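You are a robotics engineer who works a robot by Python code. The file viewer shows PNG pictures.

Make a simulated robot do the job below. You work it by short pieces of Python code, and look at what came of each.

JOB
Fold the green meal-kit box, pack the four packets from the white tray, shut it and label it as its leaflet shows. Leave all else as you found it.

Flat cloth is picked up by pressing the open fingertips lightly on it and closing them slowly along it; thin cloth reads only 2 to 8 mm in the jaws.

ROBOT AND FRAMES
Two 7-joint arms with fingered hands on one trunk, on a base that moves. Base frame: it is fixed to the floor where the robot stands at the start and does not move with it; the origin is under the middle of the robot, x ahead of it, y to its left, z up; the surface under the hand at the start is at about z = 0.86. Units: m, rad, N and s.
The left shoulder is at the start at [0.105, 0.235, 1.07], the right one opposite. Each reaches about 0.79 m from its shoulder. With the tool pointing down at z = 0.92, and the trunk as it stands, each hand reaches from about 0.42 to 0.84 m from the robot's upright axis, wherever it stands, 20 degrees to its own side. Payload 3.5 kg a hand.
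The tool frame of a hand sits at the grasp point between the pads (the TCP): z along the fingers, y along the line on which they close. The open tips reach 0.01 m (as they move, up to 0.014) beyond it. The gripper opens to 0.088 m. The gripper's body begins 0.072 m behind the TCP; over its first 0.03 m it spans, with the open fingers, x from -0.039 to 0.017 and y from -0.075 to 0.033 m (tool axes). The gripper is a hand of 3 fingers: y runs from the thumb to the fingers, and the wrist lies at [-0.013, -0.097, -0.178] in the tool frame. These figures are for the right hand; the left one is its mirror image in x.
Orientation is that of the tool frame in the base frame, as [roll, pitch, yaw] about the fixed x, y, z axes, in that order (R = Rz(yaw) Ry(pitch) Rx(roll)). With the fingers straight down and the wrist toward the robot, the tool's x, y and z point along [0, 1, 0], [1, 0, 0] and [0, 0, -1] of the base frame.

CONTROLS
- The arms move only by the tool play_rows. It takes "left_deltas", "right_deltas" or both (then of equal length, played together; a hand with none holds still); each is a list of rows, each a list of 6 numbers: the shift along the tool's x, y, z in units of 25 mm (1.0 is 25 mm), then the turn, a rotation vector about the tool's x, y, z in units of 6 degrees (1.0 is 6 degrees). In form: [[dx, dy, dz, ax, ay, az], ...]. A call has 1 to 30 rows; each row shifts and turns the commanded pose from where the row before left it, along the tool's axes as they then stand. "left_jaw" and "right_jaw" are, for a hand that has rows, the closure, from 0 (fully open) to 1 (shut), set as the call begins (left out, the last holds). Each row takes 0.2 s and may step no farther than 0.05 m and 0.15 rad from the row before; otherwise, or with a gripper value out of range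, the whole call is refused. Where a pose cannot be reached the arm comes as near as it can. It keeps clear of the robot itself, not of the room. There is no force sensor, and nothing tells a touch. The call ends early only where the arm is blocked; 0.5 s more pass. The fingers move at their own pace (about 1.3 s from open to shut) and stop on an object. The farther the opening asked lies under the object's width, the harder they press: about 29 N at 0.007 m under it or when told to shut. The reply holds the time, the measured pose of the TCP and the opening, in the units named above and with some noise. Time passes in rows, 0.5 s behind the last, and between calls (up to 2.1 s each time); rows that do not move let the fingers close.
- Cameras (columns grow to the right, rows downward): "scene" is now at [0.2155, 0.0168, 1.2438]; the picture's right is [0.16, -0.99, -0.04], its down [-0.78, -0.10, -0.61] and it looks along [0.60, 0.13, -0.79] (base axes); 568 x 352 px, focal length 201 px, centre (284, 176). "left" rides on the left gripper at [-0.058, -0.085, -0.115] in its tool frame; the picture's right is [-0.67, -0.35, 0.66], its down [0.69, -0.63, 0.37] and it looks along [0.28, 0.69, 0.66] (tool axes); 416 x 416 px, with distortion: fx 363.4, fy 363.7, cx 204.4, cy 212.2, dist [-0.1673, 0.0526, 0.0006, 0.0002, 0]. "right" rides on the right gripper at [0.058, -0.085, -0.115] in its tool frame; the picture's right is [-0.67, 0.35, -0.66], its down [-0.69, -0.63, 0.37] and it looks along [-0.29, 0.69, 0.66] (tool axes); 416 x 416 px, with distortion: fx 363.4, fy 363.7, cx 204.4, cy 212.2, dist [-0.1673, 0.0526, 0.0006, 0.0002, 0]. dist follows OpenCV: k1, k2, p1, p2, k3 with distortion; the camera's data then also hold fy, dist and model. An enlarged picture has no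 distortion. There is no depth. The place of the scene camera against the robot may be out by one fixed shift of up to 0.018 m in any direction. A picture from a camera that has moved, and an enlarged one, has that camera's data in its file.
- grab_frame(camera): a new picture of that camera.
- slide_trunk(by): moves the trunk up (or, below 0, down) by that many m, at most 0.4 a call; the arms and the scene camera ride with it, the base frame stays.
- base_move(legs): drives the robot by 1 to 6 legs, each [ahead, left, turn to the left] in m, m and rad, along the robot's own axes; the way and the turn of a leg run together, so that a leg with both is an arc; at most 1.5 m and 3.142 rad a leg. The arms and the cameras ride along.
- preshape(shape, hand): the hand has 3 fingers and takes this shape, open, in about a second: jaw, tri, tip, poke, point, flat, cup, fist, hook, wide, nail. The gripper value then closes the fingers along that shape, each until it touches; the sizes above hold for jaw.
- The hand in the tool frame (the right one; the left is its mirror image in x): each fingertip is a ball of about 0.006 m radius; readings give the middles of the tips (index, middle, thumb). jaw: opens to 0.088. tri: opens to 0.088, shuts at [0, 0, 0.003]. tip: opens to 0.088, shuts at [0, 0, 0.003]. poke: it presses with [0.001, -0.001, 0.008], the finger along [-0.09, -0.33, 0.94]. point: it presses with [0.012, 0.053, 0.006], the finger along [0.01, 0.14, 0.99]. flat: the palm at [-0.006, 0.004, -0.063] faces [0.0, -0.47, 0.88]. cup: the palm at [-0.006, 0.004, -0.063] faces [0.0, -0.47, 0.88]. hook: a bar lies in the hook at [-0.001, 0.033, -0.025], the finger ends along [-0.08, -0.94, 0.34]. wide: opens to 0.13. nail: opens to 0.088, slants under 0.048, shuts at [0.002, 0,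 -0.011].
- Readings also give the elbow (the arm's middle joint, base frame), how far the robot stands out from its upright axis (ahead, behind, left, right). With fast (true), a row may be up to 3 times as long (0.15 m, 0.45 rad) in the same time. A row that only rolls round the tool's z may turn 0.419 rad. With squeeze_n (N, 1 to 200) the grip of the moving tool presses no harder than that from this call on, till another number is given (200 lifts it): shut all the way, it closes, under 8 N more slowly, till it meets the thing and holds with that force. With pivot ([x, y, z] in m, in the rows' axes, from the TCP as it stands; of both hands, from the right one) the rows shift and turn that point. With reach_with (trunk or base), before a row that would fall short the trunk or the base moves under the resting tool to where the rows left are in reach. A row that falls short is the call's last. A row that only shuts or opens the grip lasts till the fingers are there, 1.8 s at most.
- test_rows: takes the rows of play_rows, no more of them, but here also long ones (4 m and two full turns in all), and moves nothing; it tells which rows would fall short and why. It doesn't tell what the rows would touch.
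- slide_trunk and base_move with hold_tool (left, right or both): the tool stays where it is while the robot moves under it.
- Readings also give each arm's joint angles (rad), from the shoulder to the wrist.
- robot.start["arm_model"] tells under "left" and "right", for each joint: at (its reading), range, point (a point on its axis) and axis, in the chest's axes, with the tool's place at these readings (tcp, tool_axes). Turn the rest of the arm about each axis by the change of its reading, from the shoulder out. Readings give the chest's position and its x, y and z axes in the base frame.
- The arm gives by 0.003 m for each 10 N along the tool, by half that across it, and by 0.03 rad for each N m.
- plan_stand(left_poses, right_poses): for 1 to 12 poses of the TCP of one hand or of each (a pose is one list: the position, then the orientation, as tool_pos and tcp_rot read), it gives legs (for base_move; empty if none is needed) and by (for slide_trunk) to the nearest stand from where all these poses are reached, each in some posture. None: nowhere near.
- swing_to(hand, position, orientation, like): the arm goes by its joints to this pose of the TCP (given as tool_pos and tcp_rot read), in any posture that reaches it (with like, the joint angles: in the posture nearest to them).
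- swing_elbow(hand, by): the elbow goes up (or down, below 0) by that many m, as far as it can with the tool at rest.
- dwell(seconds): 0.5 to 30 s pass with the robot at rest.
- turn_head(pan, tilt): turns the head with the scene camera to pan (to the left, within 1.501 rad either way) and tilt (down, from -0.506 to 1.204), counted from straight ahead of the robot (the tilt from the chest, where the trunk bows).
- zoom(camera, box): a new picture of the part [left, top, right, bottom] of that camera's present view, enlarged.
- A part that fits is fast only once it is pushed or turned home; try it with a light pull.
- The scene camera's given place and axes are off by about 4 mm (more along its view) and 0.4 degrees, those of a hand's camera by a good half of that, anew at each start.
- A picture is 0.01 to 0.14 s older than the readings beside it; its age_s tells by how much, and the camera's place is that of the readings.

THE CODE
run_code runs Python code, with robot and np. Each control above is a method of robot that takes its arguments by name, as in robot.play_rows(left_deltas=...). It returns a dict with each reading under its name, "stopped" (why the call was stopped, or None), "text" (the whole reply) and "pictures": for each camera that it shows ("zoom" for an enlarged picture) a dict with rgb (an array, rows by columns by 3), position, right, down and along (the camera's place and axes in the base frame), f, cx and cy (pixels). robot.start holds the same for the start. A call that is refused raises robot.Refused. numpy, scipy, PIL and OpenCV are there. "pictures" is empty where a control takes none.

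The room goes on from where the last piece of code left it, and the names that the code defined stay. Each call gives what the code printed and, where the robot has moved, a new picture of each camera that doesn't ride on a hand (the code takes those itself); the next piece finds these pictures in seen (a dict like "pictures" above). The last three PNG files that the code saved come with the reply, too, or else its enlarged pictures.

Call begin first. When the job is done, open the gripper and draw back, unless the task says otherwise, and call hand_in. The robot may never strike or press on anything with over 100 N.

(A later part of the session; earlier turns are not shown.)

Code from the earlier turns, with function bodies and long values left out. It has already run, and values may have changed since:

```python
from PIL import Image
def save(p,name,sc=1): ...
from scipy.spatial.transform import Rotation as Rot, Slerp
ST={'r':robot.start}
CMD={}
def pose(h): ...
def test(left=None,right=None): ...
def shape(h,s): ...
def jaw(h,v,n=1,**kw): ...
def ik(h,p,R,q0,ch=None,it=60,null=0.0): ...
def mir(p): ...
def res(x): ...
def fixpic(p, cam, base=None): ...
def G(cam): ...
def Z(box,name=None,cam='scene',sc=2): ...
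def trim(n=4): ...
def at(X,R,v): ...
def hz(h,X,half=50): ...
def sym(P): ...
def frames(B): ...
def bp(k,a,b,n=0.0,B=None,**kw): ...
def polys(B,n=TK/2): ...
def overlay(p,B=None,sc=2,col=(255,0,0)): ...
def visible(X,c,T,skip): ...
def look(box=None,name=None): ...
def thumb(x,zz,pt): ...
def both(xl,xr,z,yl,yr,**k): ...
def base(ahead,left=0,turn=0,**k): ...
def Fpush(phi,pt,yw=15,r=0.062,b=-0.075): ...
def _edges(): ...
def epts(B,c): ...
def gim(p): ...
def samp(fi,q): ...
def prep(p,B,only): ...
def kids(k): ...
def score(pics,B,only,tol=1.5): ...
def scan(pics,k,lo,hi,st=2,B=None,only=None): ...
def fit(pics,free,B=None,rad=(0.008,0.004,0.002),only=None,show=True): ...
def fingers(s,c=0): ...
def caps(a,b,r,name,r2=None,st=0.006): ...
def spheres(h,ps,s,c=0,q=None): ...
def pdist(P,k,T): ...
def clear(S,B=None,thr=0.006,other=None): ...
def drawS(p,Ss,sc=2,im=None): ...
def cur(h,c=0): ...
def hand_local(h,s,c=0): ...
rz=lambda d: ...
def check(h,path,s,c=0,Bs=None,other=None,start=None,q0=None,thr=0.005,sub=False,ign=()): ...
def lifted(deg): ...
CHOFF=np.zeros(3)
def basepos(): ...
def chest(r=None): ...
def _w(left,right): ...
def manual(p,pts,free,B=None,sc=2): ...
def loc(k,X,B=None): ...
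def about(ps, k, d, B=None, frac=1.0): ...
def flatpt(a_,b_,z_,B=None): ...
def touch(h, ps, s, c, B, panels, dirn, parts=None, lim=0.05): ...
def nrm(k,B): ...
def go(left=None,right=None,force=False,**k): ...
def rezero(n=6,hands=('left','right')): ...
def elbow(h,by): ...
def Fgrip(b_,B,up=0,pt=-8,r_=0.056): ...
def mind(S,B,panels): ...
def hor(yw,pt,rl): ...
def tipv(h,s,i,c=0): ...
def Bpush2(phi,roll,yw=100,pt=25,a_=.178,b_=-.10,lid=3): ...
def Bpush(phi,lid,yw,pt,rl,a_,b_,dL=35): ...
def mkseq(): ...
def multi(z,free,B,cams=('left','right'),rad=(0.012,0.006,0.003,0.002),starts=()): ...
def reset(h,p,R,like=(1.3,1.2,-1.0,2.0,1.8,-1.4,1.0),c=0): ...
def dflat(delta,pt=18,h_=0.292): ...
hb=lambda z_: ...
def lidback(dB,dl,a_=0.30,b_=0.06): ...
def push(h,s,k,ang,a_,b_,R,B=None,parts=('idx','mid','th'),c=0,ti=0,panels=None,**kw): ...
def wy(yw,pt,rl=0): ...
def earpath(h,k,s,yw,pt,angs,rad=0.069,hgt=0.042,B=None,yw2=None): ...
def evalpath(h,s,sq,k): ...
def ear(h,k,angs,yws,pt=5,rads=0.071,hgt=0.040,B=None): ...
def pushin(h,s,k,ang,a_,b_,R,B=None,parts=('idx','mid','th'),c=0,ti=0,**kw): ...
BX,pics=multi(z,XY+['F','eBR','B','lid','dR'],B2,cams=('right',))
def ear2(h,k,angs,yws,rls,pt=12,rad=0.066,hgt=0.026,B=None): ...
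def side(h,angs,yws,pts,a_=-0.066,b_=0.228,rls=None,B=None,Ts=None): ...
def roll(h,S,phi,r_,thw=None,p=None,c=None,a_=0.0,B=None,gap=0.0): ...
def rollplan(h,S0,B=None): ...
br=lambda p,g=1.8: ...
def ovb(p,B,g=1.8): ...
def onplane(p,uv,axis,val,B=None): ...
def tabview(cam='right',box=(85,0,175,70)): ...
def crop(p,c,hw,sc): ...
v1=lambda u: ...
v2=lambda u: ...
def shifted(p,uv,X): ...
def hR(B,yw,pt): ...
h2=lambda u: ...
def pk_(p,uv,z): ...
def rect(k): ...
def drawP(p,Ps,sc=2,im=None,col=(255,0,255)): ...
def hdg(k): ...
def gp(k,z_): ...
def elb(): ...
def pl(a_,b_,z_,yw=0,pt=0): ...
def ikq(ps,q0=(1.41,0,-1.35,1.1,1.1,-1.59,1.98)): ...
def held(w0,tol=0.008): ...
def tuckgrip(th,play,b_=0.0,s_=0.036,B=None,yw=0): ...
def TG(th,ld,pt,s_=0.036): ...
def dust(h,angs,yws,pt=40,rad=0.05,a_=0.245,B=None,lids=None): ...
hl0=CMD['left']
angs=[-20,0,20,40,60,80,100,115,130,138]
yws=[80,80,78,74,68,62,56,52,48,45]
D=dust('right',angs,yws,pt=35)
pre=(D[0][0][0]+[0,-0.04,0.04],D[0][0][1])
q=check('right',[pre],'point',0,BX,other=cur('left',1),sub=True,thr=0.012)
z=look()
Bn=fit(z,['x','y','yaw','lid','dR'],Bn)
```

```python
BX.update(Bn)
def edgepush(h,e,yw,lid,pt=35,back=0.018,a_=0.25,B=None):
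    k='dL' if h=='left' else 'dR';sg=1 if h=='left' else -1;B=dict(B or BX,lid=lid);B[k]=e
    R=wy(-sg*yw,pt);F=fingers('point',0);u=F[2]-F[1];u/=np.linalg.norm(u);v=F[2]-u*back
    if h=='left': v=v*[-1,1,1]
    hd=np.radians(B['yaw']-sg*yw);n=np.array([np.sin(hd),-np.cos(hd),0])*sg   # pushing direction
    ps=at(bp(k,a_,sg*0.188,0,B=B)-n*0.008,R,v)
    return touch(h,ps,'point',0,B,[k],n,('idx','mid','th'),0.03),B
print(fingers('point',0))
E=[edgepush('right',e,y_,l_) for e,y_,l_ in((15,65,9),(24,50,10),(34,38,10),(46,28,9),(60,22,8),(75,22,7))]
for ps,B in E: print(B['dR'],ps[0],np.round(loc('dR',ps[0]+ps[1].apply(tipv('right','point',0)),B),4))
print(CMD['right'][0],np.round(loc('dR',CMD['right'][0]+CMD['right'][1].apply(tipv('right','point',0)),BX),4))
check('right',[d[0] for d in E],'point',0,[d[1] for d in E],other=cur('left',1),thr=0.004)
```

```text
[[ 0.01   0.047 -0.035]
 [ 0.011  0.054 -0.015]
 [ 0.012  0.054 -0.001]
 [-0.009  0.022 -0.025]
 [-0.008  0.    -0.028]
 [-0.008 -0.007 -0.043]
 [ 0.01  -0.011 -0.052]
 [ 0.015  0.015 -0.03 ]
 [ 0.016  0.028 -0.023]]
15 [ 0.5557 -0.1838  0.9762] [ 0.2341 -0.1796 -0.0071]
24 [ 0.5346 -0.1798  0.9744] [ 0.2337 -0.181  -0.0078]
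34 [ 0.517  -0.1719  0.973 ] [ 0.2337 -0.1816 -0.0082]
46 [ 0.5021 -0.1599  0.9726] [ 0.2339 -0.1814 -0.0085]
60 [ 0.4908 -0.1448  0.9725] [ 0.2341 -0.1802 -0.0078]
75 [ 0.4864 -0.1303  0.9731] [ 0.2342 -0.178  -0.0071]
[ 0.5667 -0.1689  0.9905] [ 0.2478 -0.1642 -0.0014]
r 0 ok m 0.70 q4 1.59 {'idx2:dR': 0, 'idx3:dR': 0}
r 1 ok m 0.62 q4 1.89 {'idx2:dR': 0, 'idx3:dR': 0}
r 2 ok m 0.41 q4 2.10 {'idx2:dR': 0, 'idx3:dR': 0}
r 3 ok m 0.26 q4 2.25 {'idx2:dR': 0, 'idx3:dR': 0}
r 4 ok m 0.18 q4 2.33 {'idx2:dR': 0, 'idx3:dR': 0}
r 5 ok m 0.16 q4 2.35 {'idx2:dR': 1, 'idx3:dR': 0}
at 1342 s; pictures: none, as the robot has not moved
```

```python
for pt in (45,55):
    E=[edgepush('right',e,y_,l_,pt=p_,back=0.03,a_=0.262) for e,y_,l_,p_ in((14,68,9,38),(23,55,10,pt-3),(33,43,10,pt),(45,34,10,pt),(60,30,9,pt),(75,30,8,pt))]
    for ps,B in E: print(B['dR'],ps[0],np.round(loc('dR',ps[0]+ps[1].apply(tipv('right','point',0)),B),4))
    check('right',[d[0] for d in E],'point',0,[d[1] for d in E],other=cur('left',1),thr=0.004)
```

```text
14 [ 0.5616 -0.175   0.9772] [ 0.2369 -0.1716 -0.0075]
23 [ 0.5454 -0.1694  0.9738] [ 0.2375 -0.1712 -0.0084]
33 [ 0.5321 -0.1622  0.9715] [ 0.2382 -0.171  -0.0096]
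45 [ 0.5176 -0.1534  0.97  ] [ 0.238  -0.1709 -0.009 ]
60 [ 0.508  -0.1408  0.9697] [ 0.2382 -0.1692 -0.0075]
75 [ 0.5057 -0.1293  0.9702] [ 0.2383 -0.1662 -0.0073]
r 0 ok m 0.63 q4 1.52 {'idx2:dR': 0, 'idx3:dR': 0}
r 1 ok m 0.74 q4 1.77 {'idx1:dR': 4, 'idx2:dR': 0, 'idx3:dR': 1}
r 2 ok m 0.55 q4 1.96 {'idx1:dR': 4, 'idx2:dR': 0, 'idx3:dR': 1}
r 3 ok m 0.40 q4 2.11 {'idx1:dR': 4, 'idx2:dR': 0, 'idx3:dR': 1}
r 4 ok m 0.33 q4 2.19 {'idx2:dR': 1, 'idx3:dR': 0}
r 5 ok m 0.31 q4 2.20 {'idx2:dR': 3, 'idx3:dR': 0}
14 [ 0.5616 -0.175   0.9772] [ 0.2369 -0.1716 -0.0075]
23 [ 0.5516 -0.1608  0.9713] [ 0.241  -0.1675 -0.0096]
33 [ 0.5399 -0.155   0.9695] [ 0.2418 -0.1674 -0.0109]
45 [ 0.5262 -0.1471  0.9681] [ 0.2416 -0.1671 -0.0096]
60 [ 0.517  -0.1351  0.9678] [ 0.2419 -0.1655 -0.0072]
75 [ 0.5152 -0.1245  0.9683] [ 0.242  -0.1625 -0.007 ]
r 0 ok m 0.63 q4 1.52 {'idx2:dR': 0, 'idx3:dR': 0}
r 1 ok m 0.77 q4 1.69 {'idx1:dR': 4, 'idx2:dR': 0, 'idx3:dR': 1}
r 2 ok m 0.64 q4 1.88 {'idx1:dR': 4, 'idx2:dR': 0, 'idx3:dR': 2}
r 3 ok m 0.49 q4 2.02 {'idx1:dR': 3, 'idx2:dR': 0, 'idx3:dR': 1}
r 4 ok m 0.42 q4 2.09 {'idx2:dR': 0, 'idx3:dR': 0}
r 5 ok m 0.41 q4 2.10 {'idx2:dR': 3, 'idx3:dR': 0}
at 1342 s; pictures: none, as the robot has not moved
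```

```python
def seeD(k,lo,hi,B=None,cam='right'):
    z=look();o='dL' if k=='dR' else 'dR'
    Bn=scan(z,'lid',-20,35,1,B=B or BX,only=['lid',o,'tuck']);pc=G(cam);Bn=scan([z,pc],k,lo,hi,2,B=Bn);Bn=fit([z,pc],['x','y','yaw','lid',k],Bn)
    Image.fromarray(overlay(z,Bn)).save('z.png');Image.fromarray(overlay(pc,Bn,1.5)).save('r.png');return Bn
go(right=[d[0] for d in E[:4]],step=0.006,rstep=0.06)
Bn=seeD('dR',10,70)
```

```text
right [ 0.5265 -0.147   0.9692] err mm [0.3 0.1 1.1] deg [0.2 0.3 0.2] w 0.0 q [ 0.04  0.29  0.06  2.03  1.48 -0.69 -0.68]
scan lid 10.0 score 3.72 med 0.16
scan dR 44.0 score 2.67 med 0.60
fit {'x': 0.4928, 'y': 0.0412, 'yaw': -0.6, 'lid': 9.4, 'dR': 43.2} n 217 med 0.33
at 1346 s; pictures: scene, z.png, r.png
```

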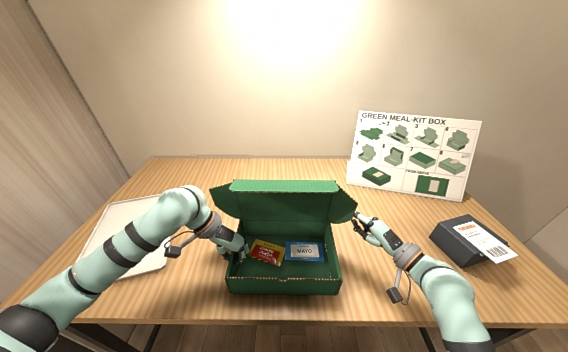

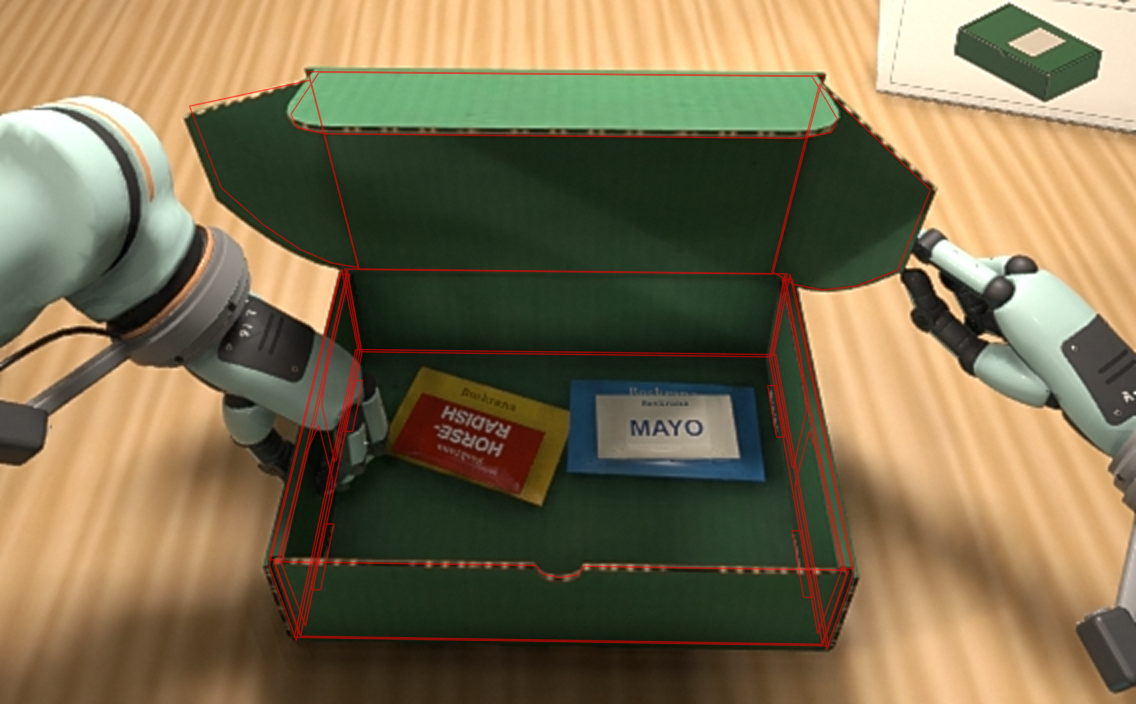

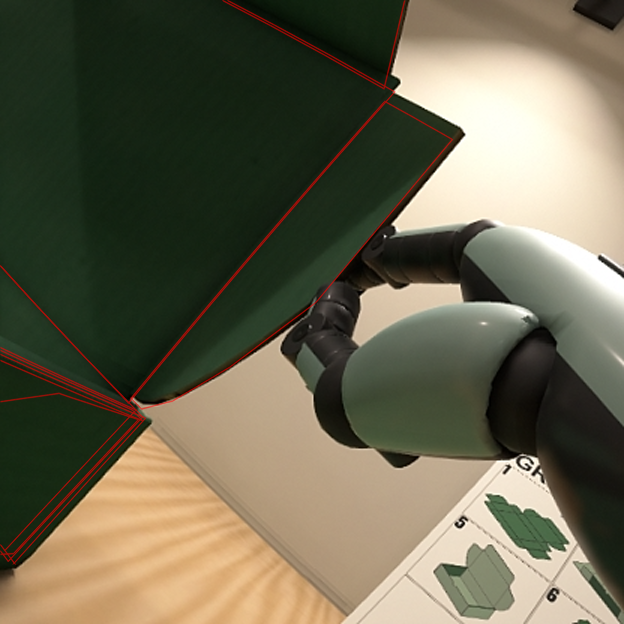

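```python
BX.update(Bn)
def dust2(h,lst,pt=55,a_=0.245,B=None):
    k='dL' if h=='left' else 'dR';sg=1 if h=='left' else -1;B=B or BX
    return [push(h,'point',k,e,a_,sg*(.1225+rad),wy(-sg*y_,pt),B=dict(B,lid=l_)) for e,y_,l_,rad in lst]
D=[edgepush('right',60,30,9,pt=55,back=0.03,a_=0.262)]+dust2('right',((75,30,8,0.042),(90,32,6,0.042),(105,36,3,0.042)))
for ps,B in D: print(B['dR'],ps[0])
check('right',[d[0] for d in D],'point',0,[d[1] for d in D],other=cur('left',1),thr=0.005)
go(right=[d[0] for d in D],step=0.006,rstep=0.06)
Bn=seeD('dR',70,125)
```

```text
60 [ 0.5163 -0.1347  0.9678]
75 [ 0.5124 -0.1251  0.9712]
90 [ 0.5128 -0.1151  0.9725]
105 [ 0.5185 -0.1054  0.9749]
r 0 ok m 0.43 q4 2.09 {'idx1:dR': 4, 'idx2:dR': 0, 'idx3:dR': 0}
r 1 ok m 0.40 q4 2.11 {'idx2:dR': 3, 'idx3:dR': 0}
r 2 ok m 0.41 q4 2.10 {'idx3:dR': 0}
r 3 ok m 0.45 q4 2.06 {'idx3:dR': 0}
right [ 0.518  -0.1052  0.976 ] err mm [-0.5  0.1  1.1] deg [ 0.3  0.2 -0.4] w 0.0807 q [ 0.04  0.28 -0.05  2.09  1.29 -0.64 -0.56]
scan lid 5.0 score 2.34 med 0.09
scan dR 106.0 score 1.40 med 0.17
fit {'x': 0.4952, 'y': 0.0431, 'yaw': 0.7, 'lid': 5.6, 'dR': 103.8} n 181 med 0.4
at 1348 s; pictures: scene, z.png, r.png
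```

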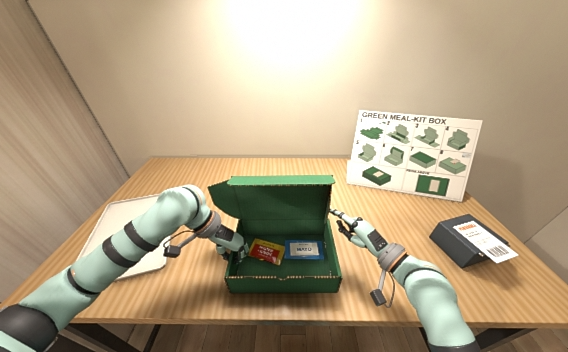

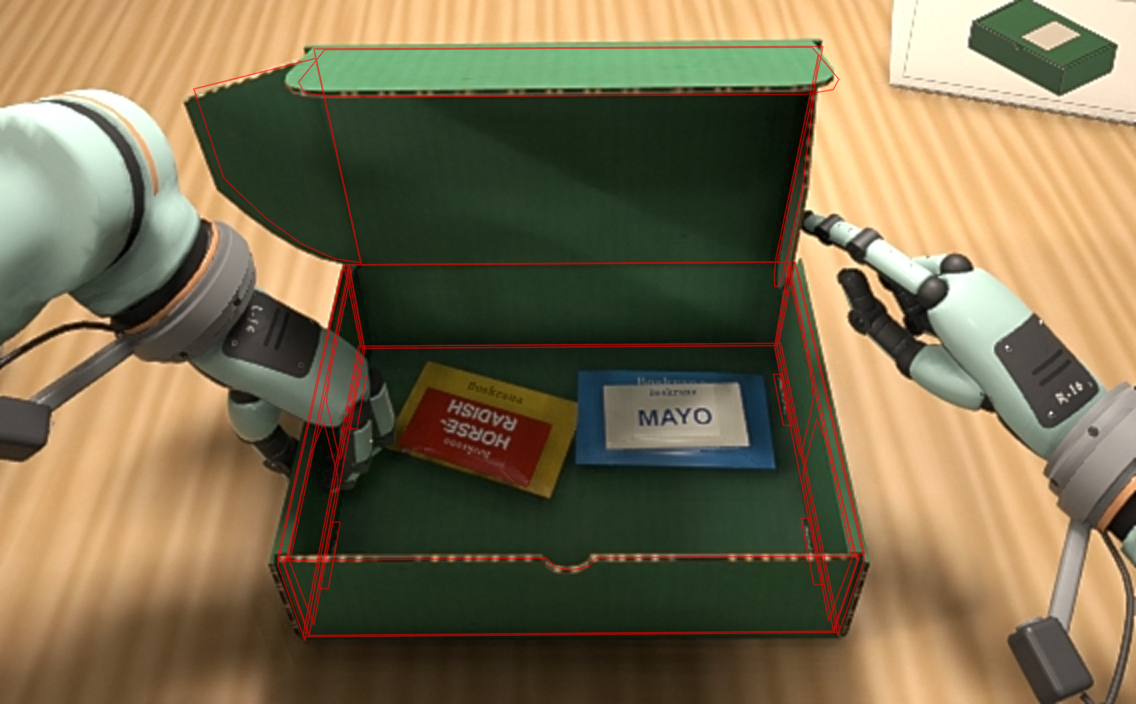

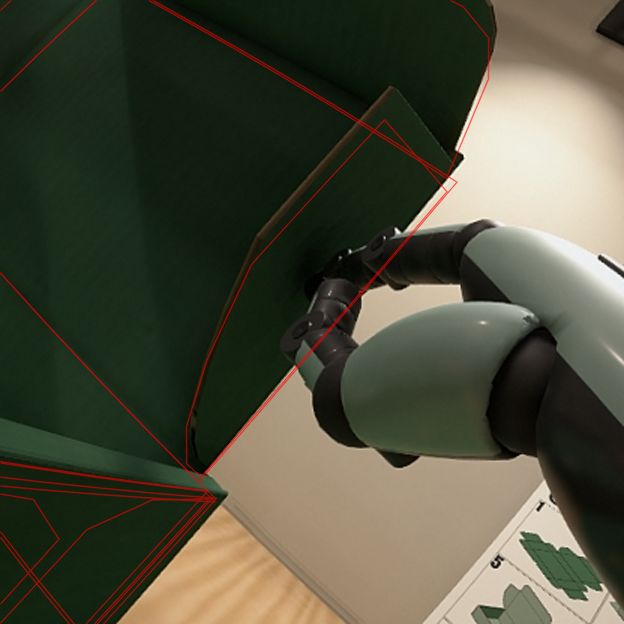

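```python
z=look();pr=G('right');pL=G('left')
Bn=fit([z,pr,pL],['x','y','yaw','lid','dR','roll','z','dL'],dict(Bn,roll=-1,z=0.002),rad=(0.012,0.008,0.004,0.002))
Image.fromarray(overlay(z,Bn)).save('z.png');Image.fromarray(overlay(pr,Bn,1.5)).save('r.png');Image.fromarray(overlay(pL,Bn,1.5)).save('l.png')
```

```text
fit {'x': 0.4952, 'y': 0.0426, 'yaw': -0.1, 'lid': 5.8, 'dR': 102.0, 'roll': -1.1, 'z': 0.0008, 'dL': 2.6} n 305 med 0.4
at 1348 s; pictures: z.png, r.png, l.png
```

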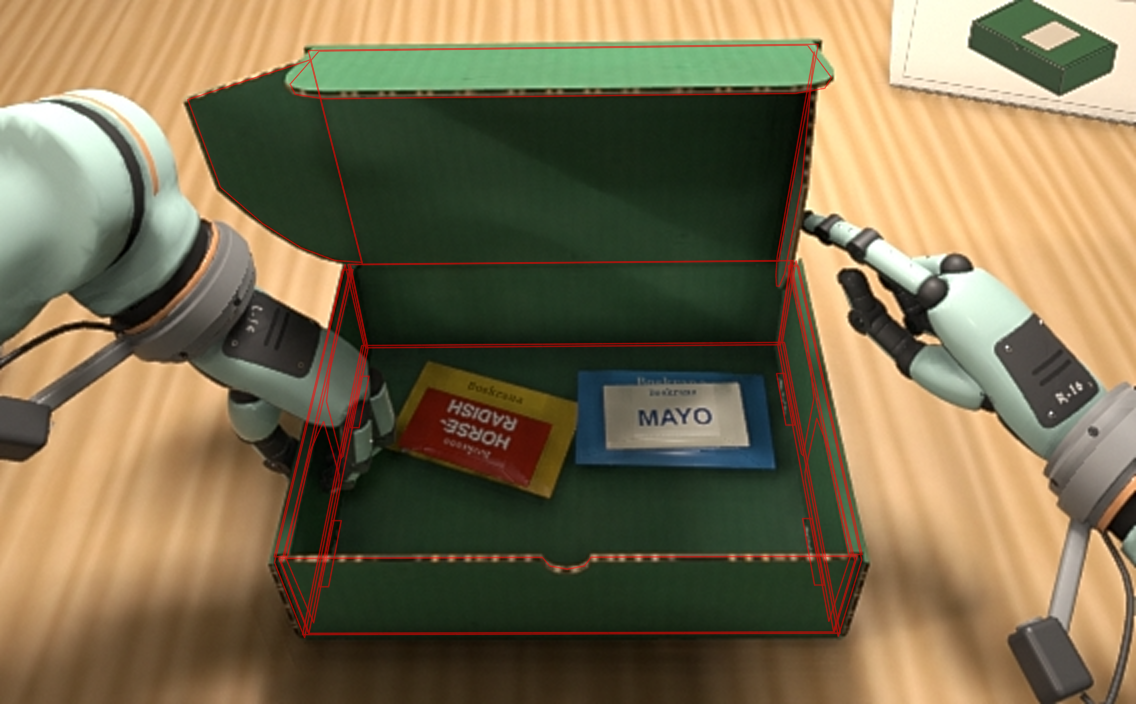

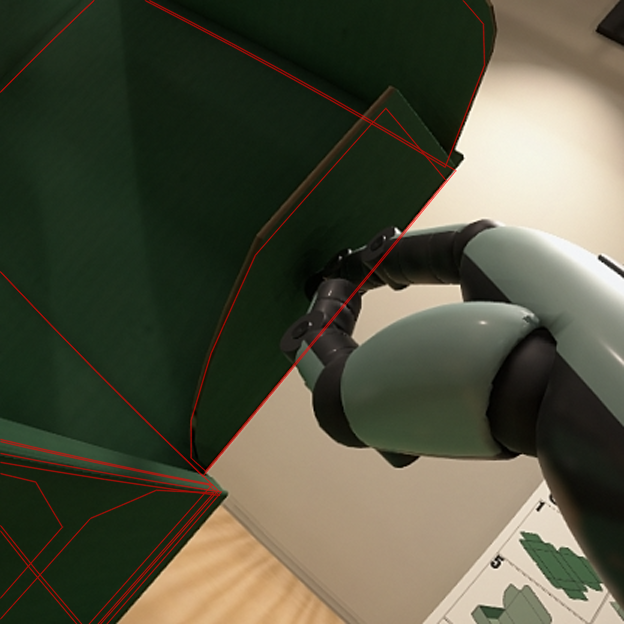

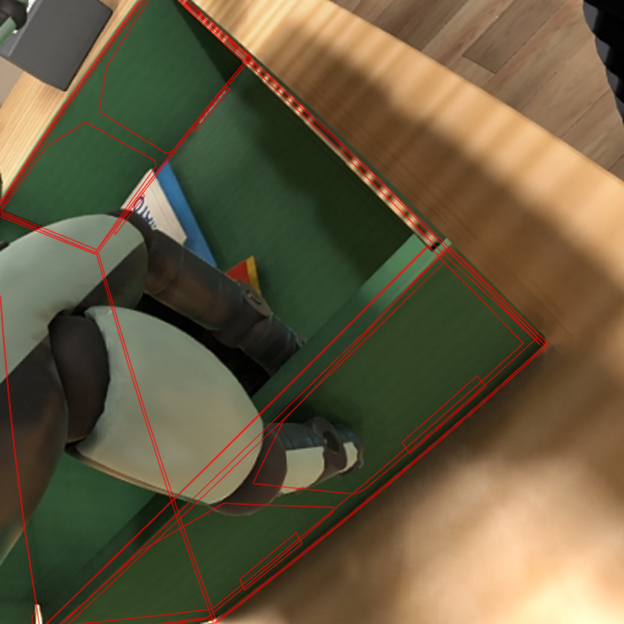

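```python
BX.update({k:Bn[k] for k in('x','y','yaw','lid','dR','dL')});BX['yaw']=0.5
D=dust2('right',((118,40,2,0.044),(131,44,-2,0.044)),a_=0.241)
for ps,B in D: print(B['dR'],ps[0])
check('right',[d[0] for d in D],'point',0,[d[1] for d in D],other=cur('left',1),thr=0.005)
go(right=[d[0] for d in D],step=0.005,rstep=0.05)
Bn=seeD('dR',105,145)
```

```text
118 [ 0.5272 -0.0941  0.9716]
131 [ 0.5391 -0.0859  0.9741]
r 0 ok m 0.52 q4 1.99 {'idx3:dR': 0}
r 1 ok m 0.59 q4 1.92 {'idx3:dR': 0}
right [ 0.5386 -0.0866  0.976 ] err mm [-0.4 -0.7  1.9] deg [ 0.3  0.1 -0.3] w 0.0 q [ 0.18  0.39 -0.11  1.94  1.58 -0.65 -0.72]
scan lid 0.0 score 1.92 med 0.25
scan dR 119.0 score 1.03 med 0.18
fit {'x': 0.5057, 'y': 0.0451, 'yaw': 5.1, 'lid': 2.0, 'dR': 123.7} n 228 med 0.36
at 1350 s; pictures: scene, z.png, r.png
```

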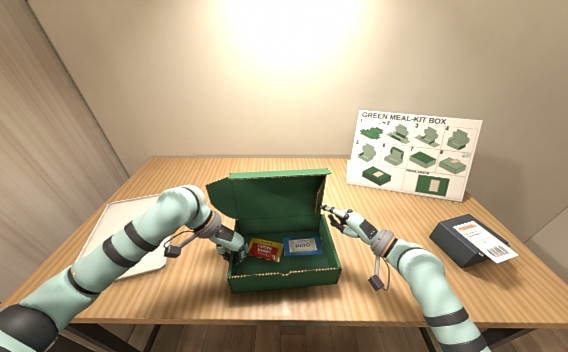

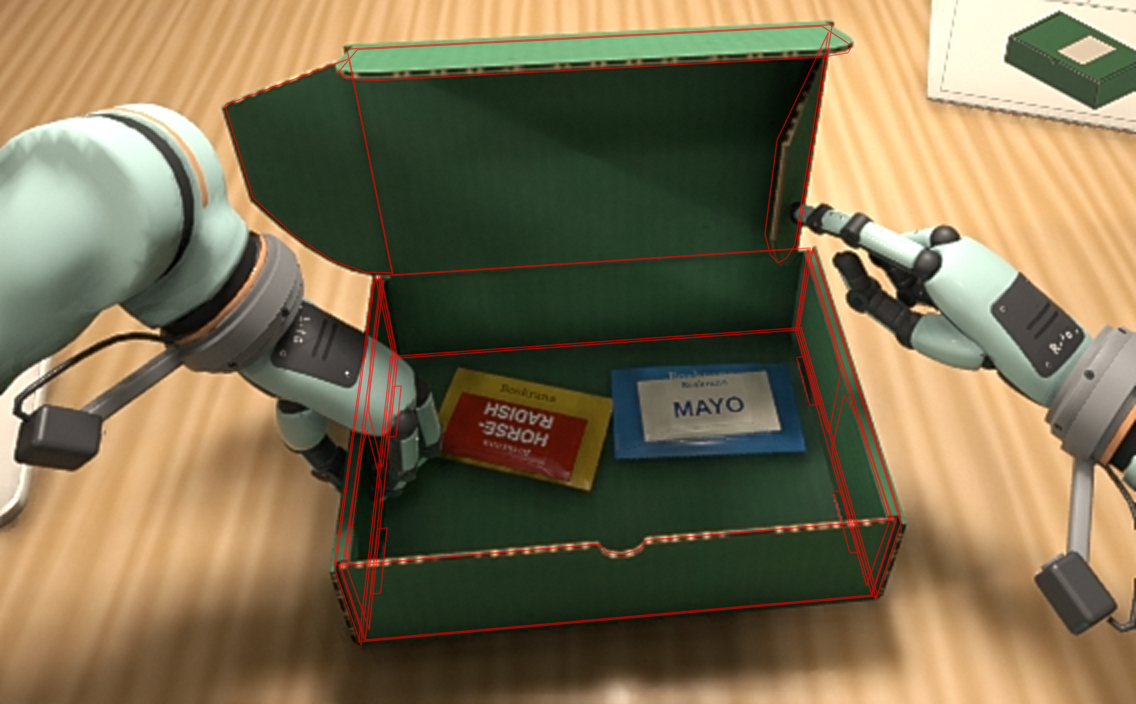

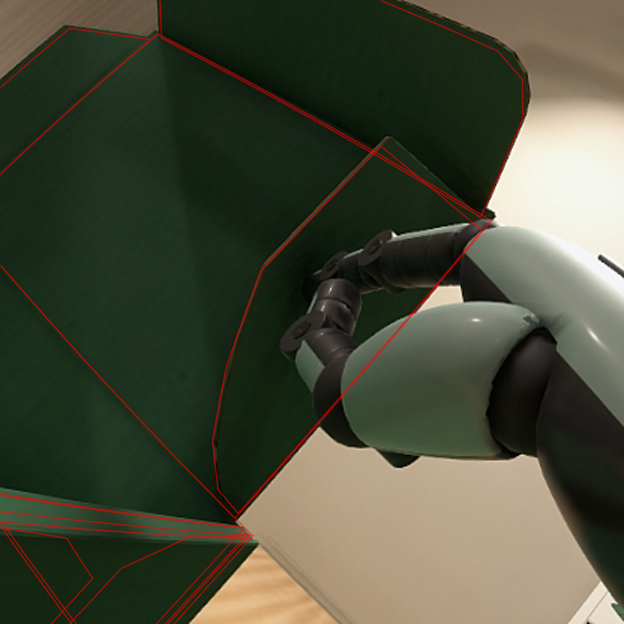

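```python
BX.update(Bn)
go(left=(CMD['left'][0]+[0,0,-0.003],CMD['left'][1]),step=0.002)
p,R=CMD['right']
go(right=(p+[-0.002,0.009,-0.001],R),step=0.003)
Bn=seeD('dR',110,150)
print(loc('dR',pose('right')[0]+pose('right')[1].apply(tipv('right','point',0)),Bn))
```

```text
left [0.4638 0.1704 0.913 ] err mm [-0.5  1.   4.3] deg [-0.  -0.2  0.1] w 0.0055 q [ 0.72  0.72 -0.56  1.83  1.9  -1.76 -0.16]
right [ 0.537  -0.076   0.9746] err mm [-0.   0.9  1.5] deg [ 0.2  0.1 -0.3] w 0.0002 q [ 0.18  0.37 -0.13  1.94  1.54 -0.64 -0.71]
scan lid 1.0 score 4.55 med 0.28
scan dR 130.0 score 2.09 med 0.20
fit {'x': 0.5057, 'y': 0.0453, 'yaw': 5.0, 'lid': 1.2, 'dR': 127.3} n 235 med 0.34
[ 0.2433 -0.1814 -0.0107]
at 1352 s; pictures: scene, z.png, r.png
```

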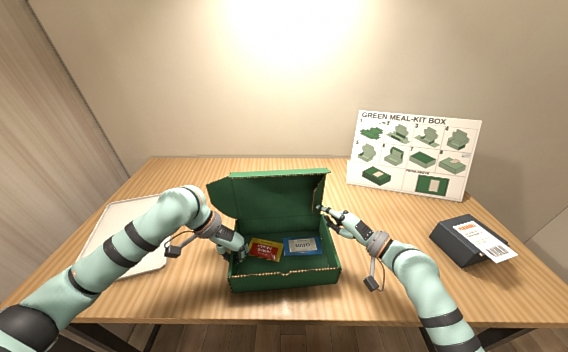

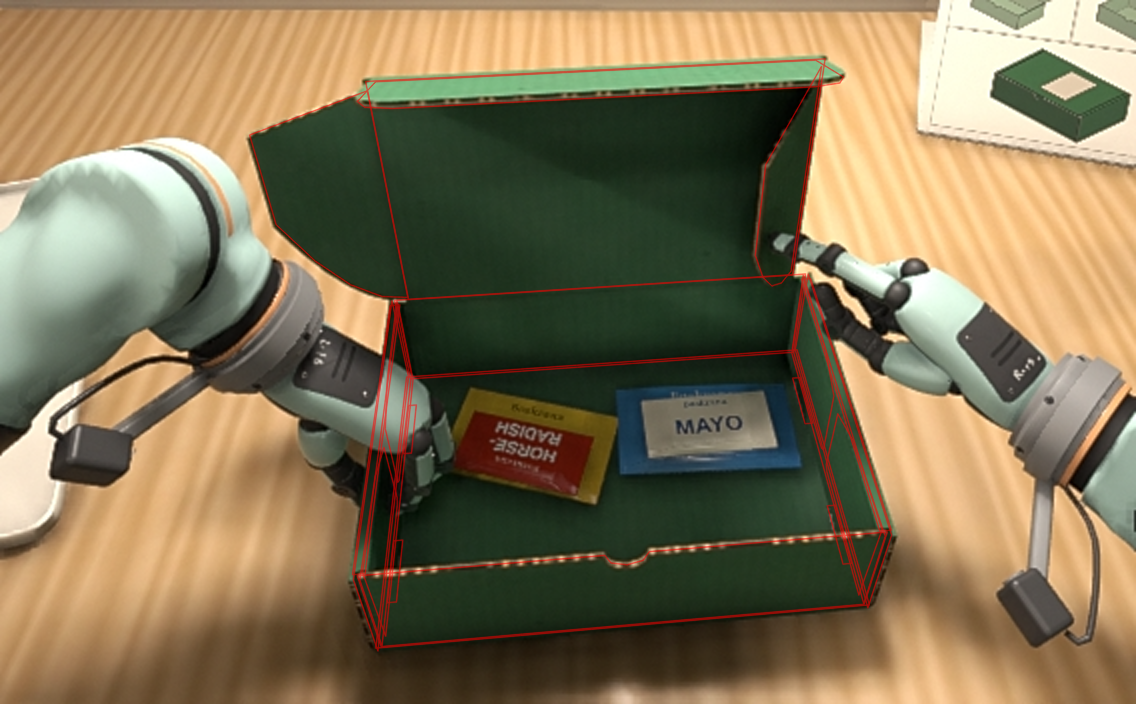

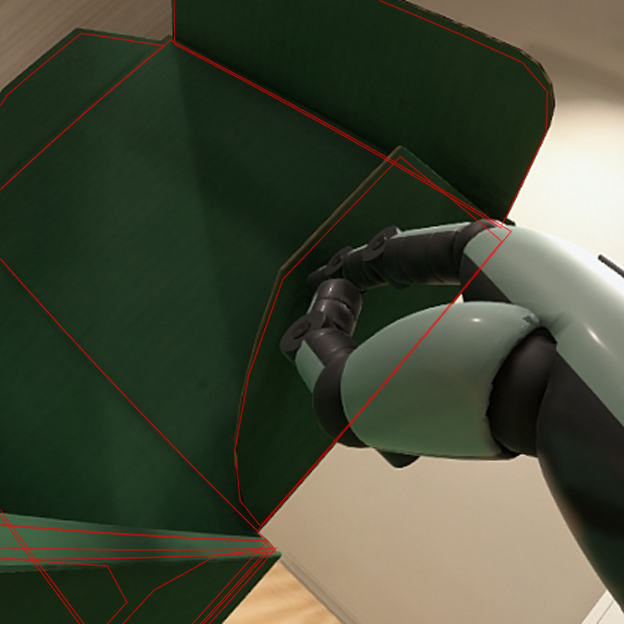

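```python
BX.update(Bn)
p,R=CMD['right']
go(right=(p+[0.0065,0.004,0],R),step=0.003)
Bm=seeD('dR',110,150);shutil=__import__('shutil');shutil.copy('z.png','z0.png')
BX.update(Bm)
D=dust2('right',((115,42,1,0.048),(95,40,1,0.048),(72,40,1,0.048)),a_=0.243)
go(right=[d[0] for d in D],step=0.008,rstep=0.05)
Bn=seeD('dR',76,110)
```

```text
right [ 0.5422 -0.0731  0.974 ] err mm [-1.3 -0.3  0.9] deg [ 0.3  0.  -0.2] w 0.0806 q [ 0.2   0.36 -0.14  1.93  1.53 -0.64 -0.7 ]
scan lid 0.0 score 4.54 med 0.28
scan dR 134.0 score 2.17 med 0.57
fit {'x': 0.506, 'y': 0.0451, 'yaw': 5.0, 'lid': 0.4, 'dR': 132.8} n 240 med 0.39
right [ 0.553  -0.1254  0.9734] err mm [ 0.6 -0.9 -1. ] deg [-0.2 -0.1  0. ] w 0.0001 q [ 0.2   0.46 -0.05  1.86  1.79 -0.71 -0.84]
scan lid 1.0 score 4.52 med 0.23
scan dR 96.0 score 2.26 med 0.20
fit {'x': 0.5055, 'y': 0.0451, 'yaw': 4.9, 'lid': 1.1, 'dR': 96.7} n 247 med 0.42
at 1356 s; pictures: scene, z0.png, z.png, r.png
```

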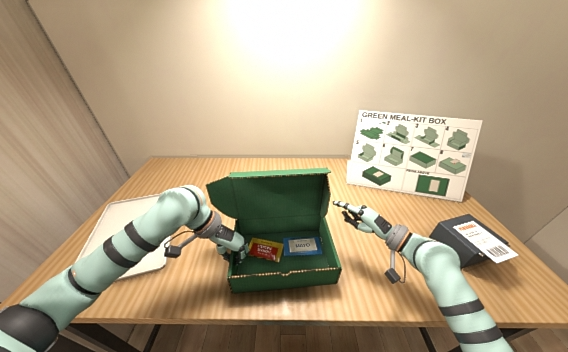

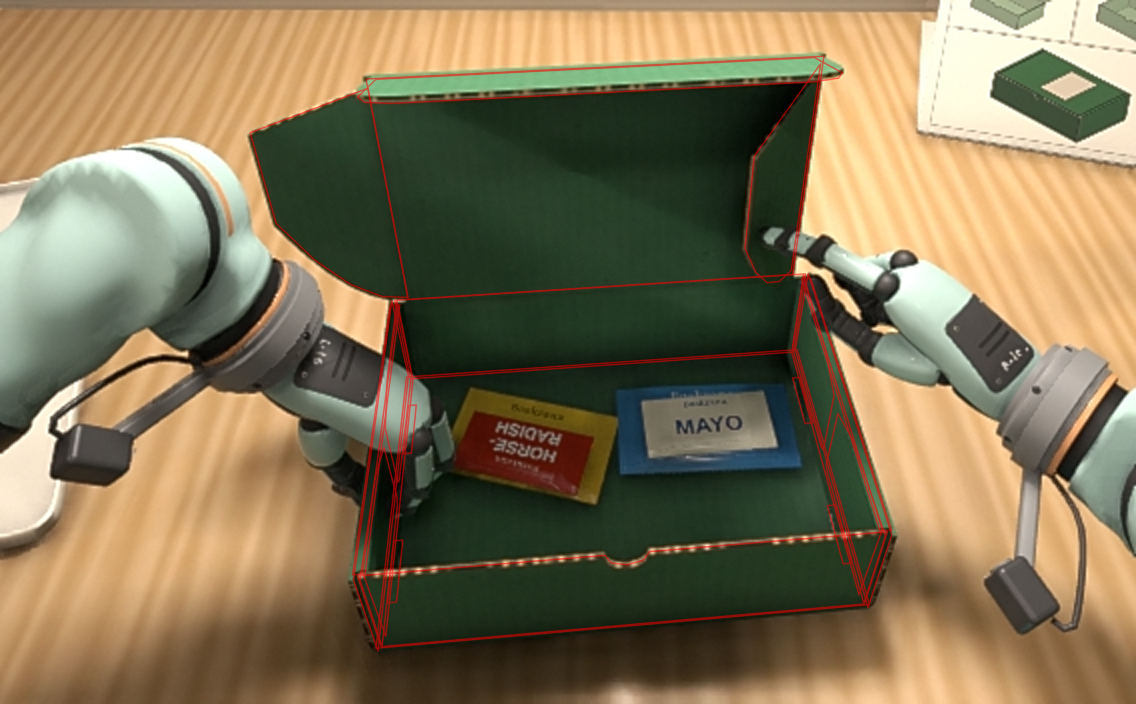

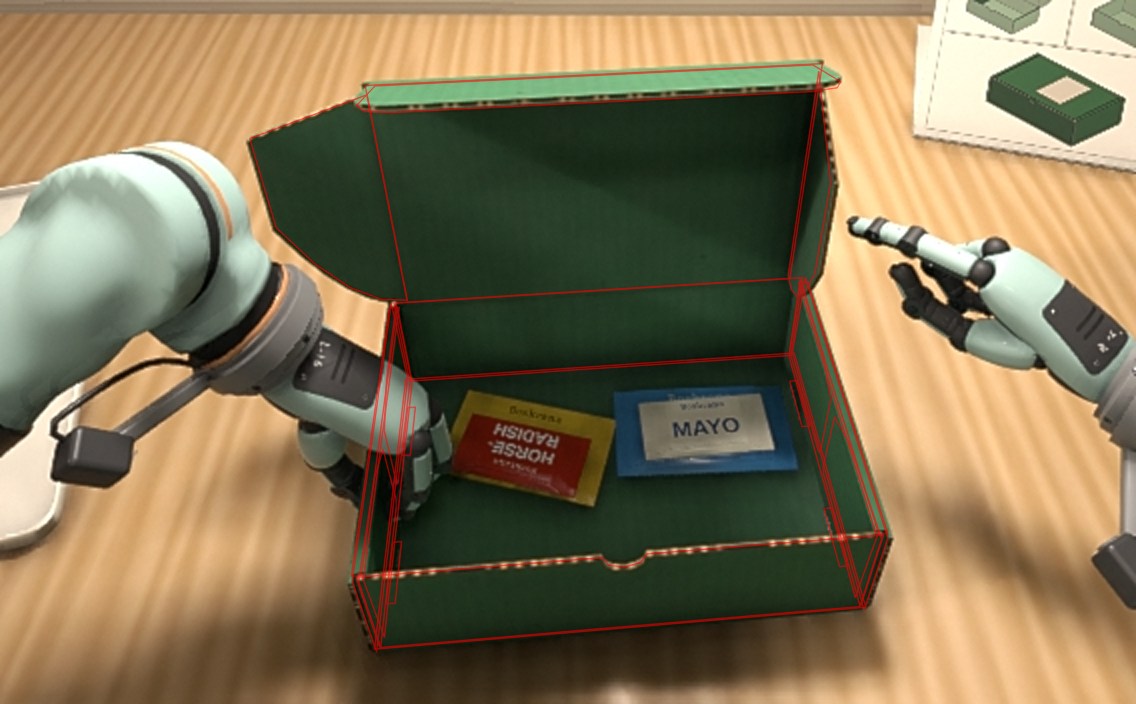

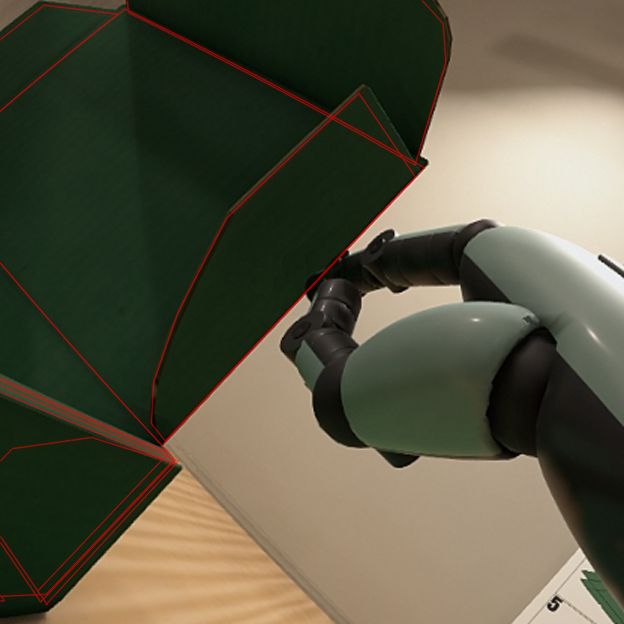

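```python
BX.update(Bn)
hr=pl(-0.035,-0.1305,0.915,90,-5)
up=(hr[0]+[0,-0.005,0.06],hr[1])
P=[(CMD['right'][0]+[-0.04,-0.05,0.03],CMD['right'][1]),(hr[0]+[0,-0.04,0.085],wy(65,20)),up]
q=check('right',P,'jaw',0.55,BX,other=cur('left',1),sub=True,thr=0.012)
check('right',[hr],'jaw',0.6,BX,other=cur('left',1),q0=q,start=up,sub=True,thr=0.008);print(q)
print(test(None,P+[hr]))
```

```text
r 0 ok m 0.53 q4 1.99 {}
r 1 ok m 0.53 q4 1.98 {}
r 2 ok m 0.73 q4 1.78 {}
r 0 ok m 0.79 q4 1.73 {}
[ 0.9798  0.8985 -0.742   1.7835  2.1247 -1.6376 -0.2296]
every row is in reach
right fingertips at the last pose, as now bent (base frame): [[0.566, 0.017, 0.91], [0.573, -0.039, 0.963], [0.557, -0.005, 0.936]]
at 1356 s; pictures: scene
```

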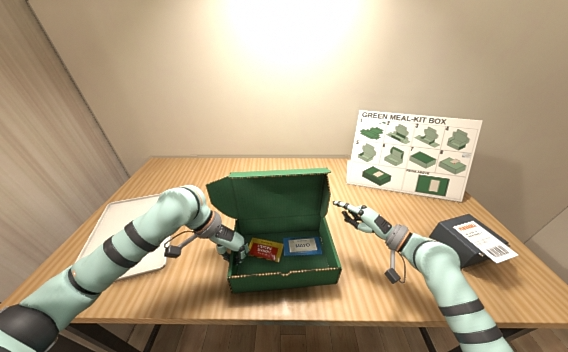

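```python
go(right=P[:2],step=0.02)
shape('right','jaw');jaw('right',0.55)
go(right=[up,hr],step=0.012)
z=look(name='z.png');pr=G('right');Image.fromarray(overlay(pr,BX,1.5)).save('r.png')
```

```text
right [ 0.482  -0.1289  0.9998] err mm [ 0.3 -1.  -0.2] deg [-0.2 -0.1 -0.1] w 0.0001 q [ 0.51  1.   -0.31  2.    1.98 -1.19 -0.24]
right jaw [[0.0052, 0.0495, 0.0024], [-0.0087, 0.0428, 0.0045], [0.0014, -0.0468, 0.0016]] 0.0811
right jaw 0.55 [[0.0047, 0.0253, 0.003], [-0.0099, 0.0252, 0.0019], [0.0, -0.0256, 0.0024]] 0.0391
right [ 0.4804 -0.0899  0.9137] err mm [-1.3 -2.  -1.3] deg [-0.2  0.2  0.1] w 0.039 q [ 0.86  0.83 -0.75  1.75  1.99 -1.58 -0.31]
at 1365 s; pictures: scene, z.png, r.png
```

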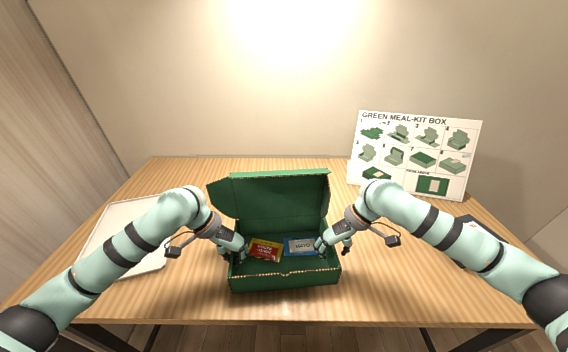

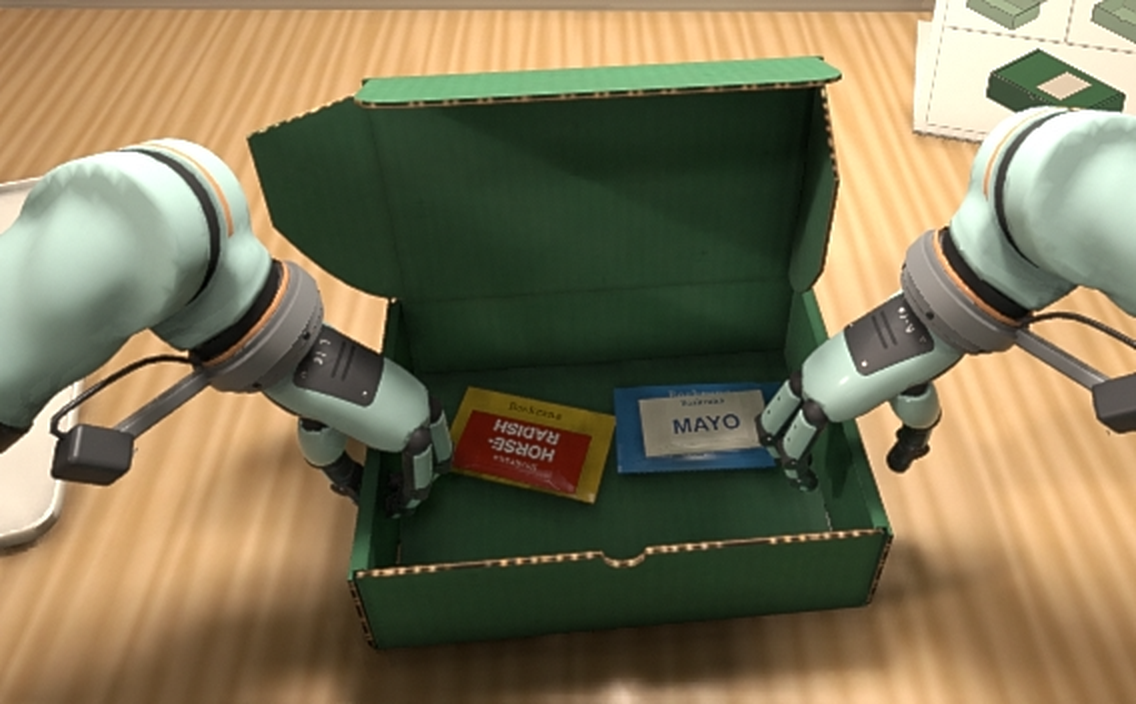

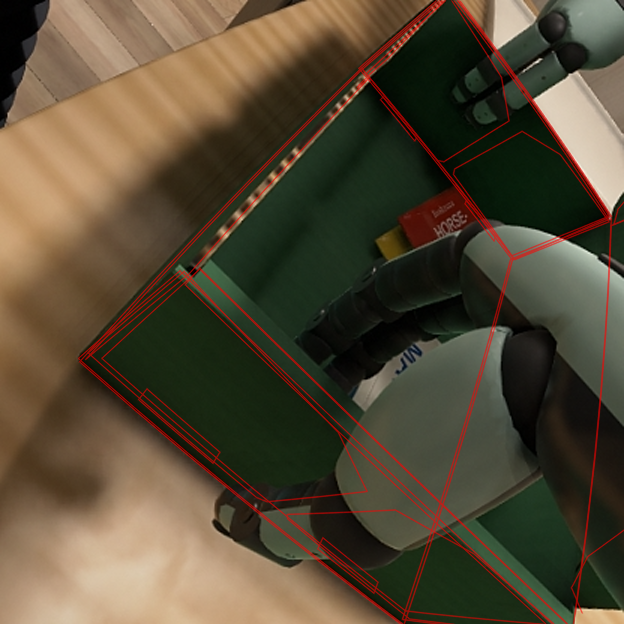

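```python
go(left=(CMD['left'][0]+[0,0,0.0045],CMD['left'][1]),step=0.003)
jaw('right',1,squeeze_n=22)
pv=CMD['left'][0].copy();Rz_=Rot.from_euler('z',-4.9,degrees=True)
p,R=CMD['right'];p2=pv+Rz_.apply(p-pv);p2[2]=p[2]
go(right=(p2,Rz_*R),step=0.005,rstep=0.03)
go(right=(p2+[0,0,-0.004],Rz_*R),step=0.002)
jaw('left',0.55)
p,R=CMD['left'];go(left=(p+[0,0.003,0.065],R),step=0.015)
c=pv+Rz_.apply(np.array([BX['x'],BX['y'],0])-pv)
z=look();Bn=fit([z,G('right')],['x','y','yaw','lid','dL','dR','tuck'],dict(BX,x=c[0],y=c[1],yaw=0));Image.fromarray(overlay(z,Bn)).save('z.png')
```

```text
left [0.4656 0.1704 0.9138] err mm [1.4 1.1 0.6] deg [-0.  -0.1  0.2] w 0.0051 q [ 0.72  0.72 -0.56  1.84  1.9  -1.76 -0.15]
right jaw 1 [[0.0045, 0.0088, 0.0033], [-0.0084, 0.0095, 0.0025], [0.0, -0.0088, 0.0015]] 0.0058
right [ 0.4596 -0.0883  0.915 ] err mm [-0.   0.2 -0. ] deg [ 0.2  0.2 -0.3] w 0.0053 q [ 0.8   0.86 -0.72  1.88  1.9  -1.54 -0.18]
right [ 0.4605 -0.0873  0.9138] err mm [0.8 1.2 2.8] deg [ 0.2  0.1 -0.1] w 0.0053 q [ 0.8   0.86 -0.73  1.87  1.9  -1.53 -0.19]
left jaw 0.55 [[-0.0054, 0.0257, 0.0034], [0.0085, 0.0263, 0.0039], [0.0005, -0.0273, 0.0028]] 0.0386
left [0.4648 0.1727 0.9786] err mm [0.6 0.3 0.4] deg [ 0.1 -0.  -0.1] w 0.0391 q [ 0.84  0.8  -0.55  1.89  2.06 -1.83 -0.02]
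fit {'x': 0.4927, 'y': 0.0421, 'yaw': 0.2, 'lid': 3.9, 'dL': 1.3, 'dR': 96.3, 'tuck': 62.4} n 278 med 0.43
at 1373 s; pictures: scene, z.png
```

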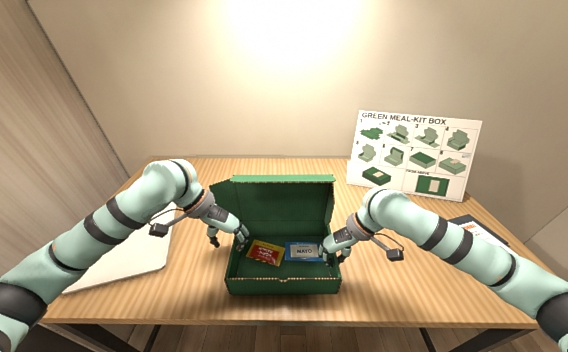

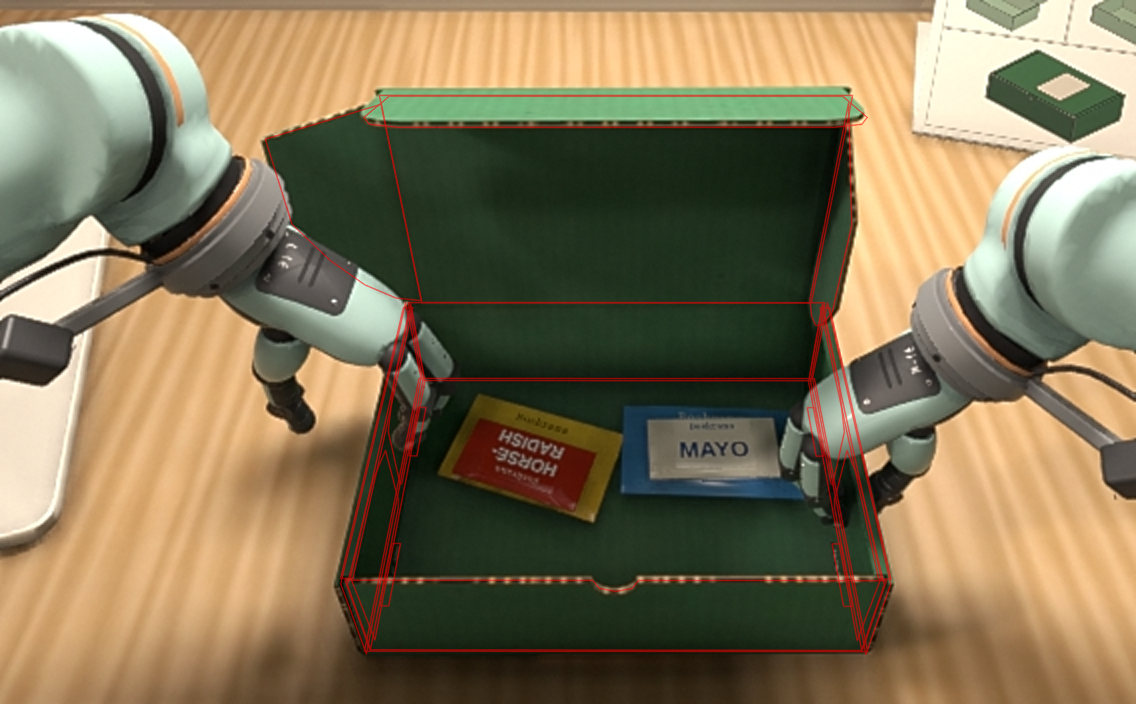

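```python
BX.update(Bn)
go(right=(CMD['right'][0]+[0,0,-0.002],CMD['right'][1]),step=0.002)
EL=[edgepush('left',e,y_,l_,pt=p_,back=0.03,a_=0.262) for e,y_,l_,p_ in((-16,80,3,38),(0,78,4,38),(8,72,8,40),(15,65,10,45),(23,55,11,52),(33,43,11,55),(45,34,11,55))]
for ps,B in EL: print(B['dL'],ps[0],np.round(loc('dL',ps[0]+ps[1].apply(tipv('left','point',0)),B),4))
preL=(EL[0][0][0]+[0,0.06,0.03],EL[0][0][1])
P=[(np.array([0.47,0.27,1.03]),wy(-80,15)),(np.array([0.55,0.32,1.03]),wy(-80,35)),preL]
q=check('left',P[:1],'jaw',0.55,BX,other=cur('right',1),sub=True,thr=0.015)
q=check('left',P[1:],'point',0,BX,other=cur('right',1),sub=True,thr=0.015,q0=q,start=P[0])
check('left',[d[0] for d in EL],'point',0,[d[1] for d in EL],other=cur('right',1),thr=0.004,q0=q,start=preL)
print(test(P+[d[0] for d in EL[::2]],None))
```

```text
right [ 0.4606 -0.0873  0.9143] err mm [0.9 1.2 5.3] deg [ 0.1 -0.  -0.1] w 0.0058 q [ 0.8   0.86 -0.73  1.87  1.9  -1.53 -0.19]
-16 [0.6115 0.2544 0.9801] [ 0.2382  0.1743 -0.0138]
0 [0.5908 0.2573 0.9798] [ 0.2381  0.1714 -0.0097]
8 [0.5729 0.2561 0.9776] [ 0.2378  0.1707 -0.0081]
15 [0.5606 0.2511 0.9741] [ 0.2389  0.1692 -0.0079]
23 [0.5506 0.2435 0.9706] [ 0.2407  0.1677 -0.0092]
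33 [0.5389 0.2377 0.9687] [ 0.2415  0.1676 -0.0106]
45 [0.5255 0.2302 0.967 ] [ 0.2412  0.1675 -0.0098]
l 0 ok m 0.55 q4 1.85 {}
l 0 ok m 0.27 q4 1.27 {}
l 1 ok m 0.28 q4 0.80 {}
l 0 ok m 0.42 q4 0.94 {'idx1:dL': 4, 'idx2:dL': 0, 'idx3:dL': 3}
l 1 ok m 0.45 q4 1.13 {'idx1:dL': 4, 'idx2:dL': 0, 'idx3:dL': 1}
l 2 ok m 0.54 q4 1.34 {'idx1:dL': 4, 'idx2:dL': 0, 'idx3:dL': 1}
l 3 ok m 0.64 q4 1.50 {'idx1:dL': 4, 'idx2:dL': 0, 'idx3:dL': 0}
l 4 ok m 0.78 q4 1.66 {'idx1:dL': 4, 'idx2:dL': 0, 'idx3:dL': 1}
l 5 ok m 0.67 q4 1.85 {'idx1:dL': 4, 'idx2:dL': 0, 'idx3:dL': 2}
l 6 ok m 0.52 q4 1.99 {'idx1:dL': 4, 'idx2:dL': 0, 'idx3:dL': 2}
every row is in reach
left fingertips at the last pose, as now bent (base frame): [[0.709, 0.24, 0.986], [0.721, 0.248, 0.986], [0.694, 0.266, 0.943]]
at 1373 s; pictures: scene
```

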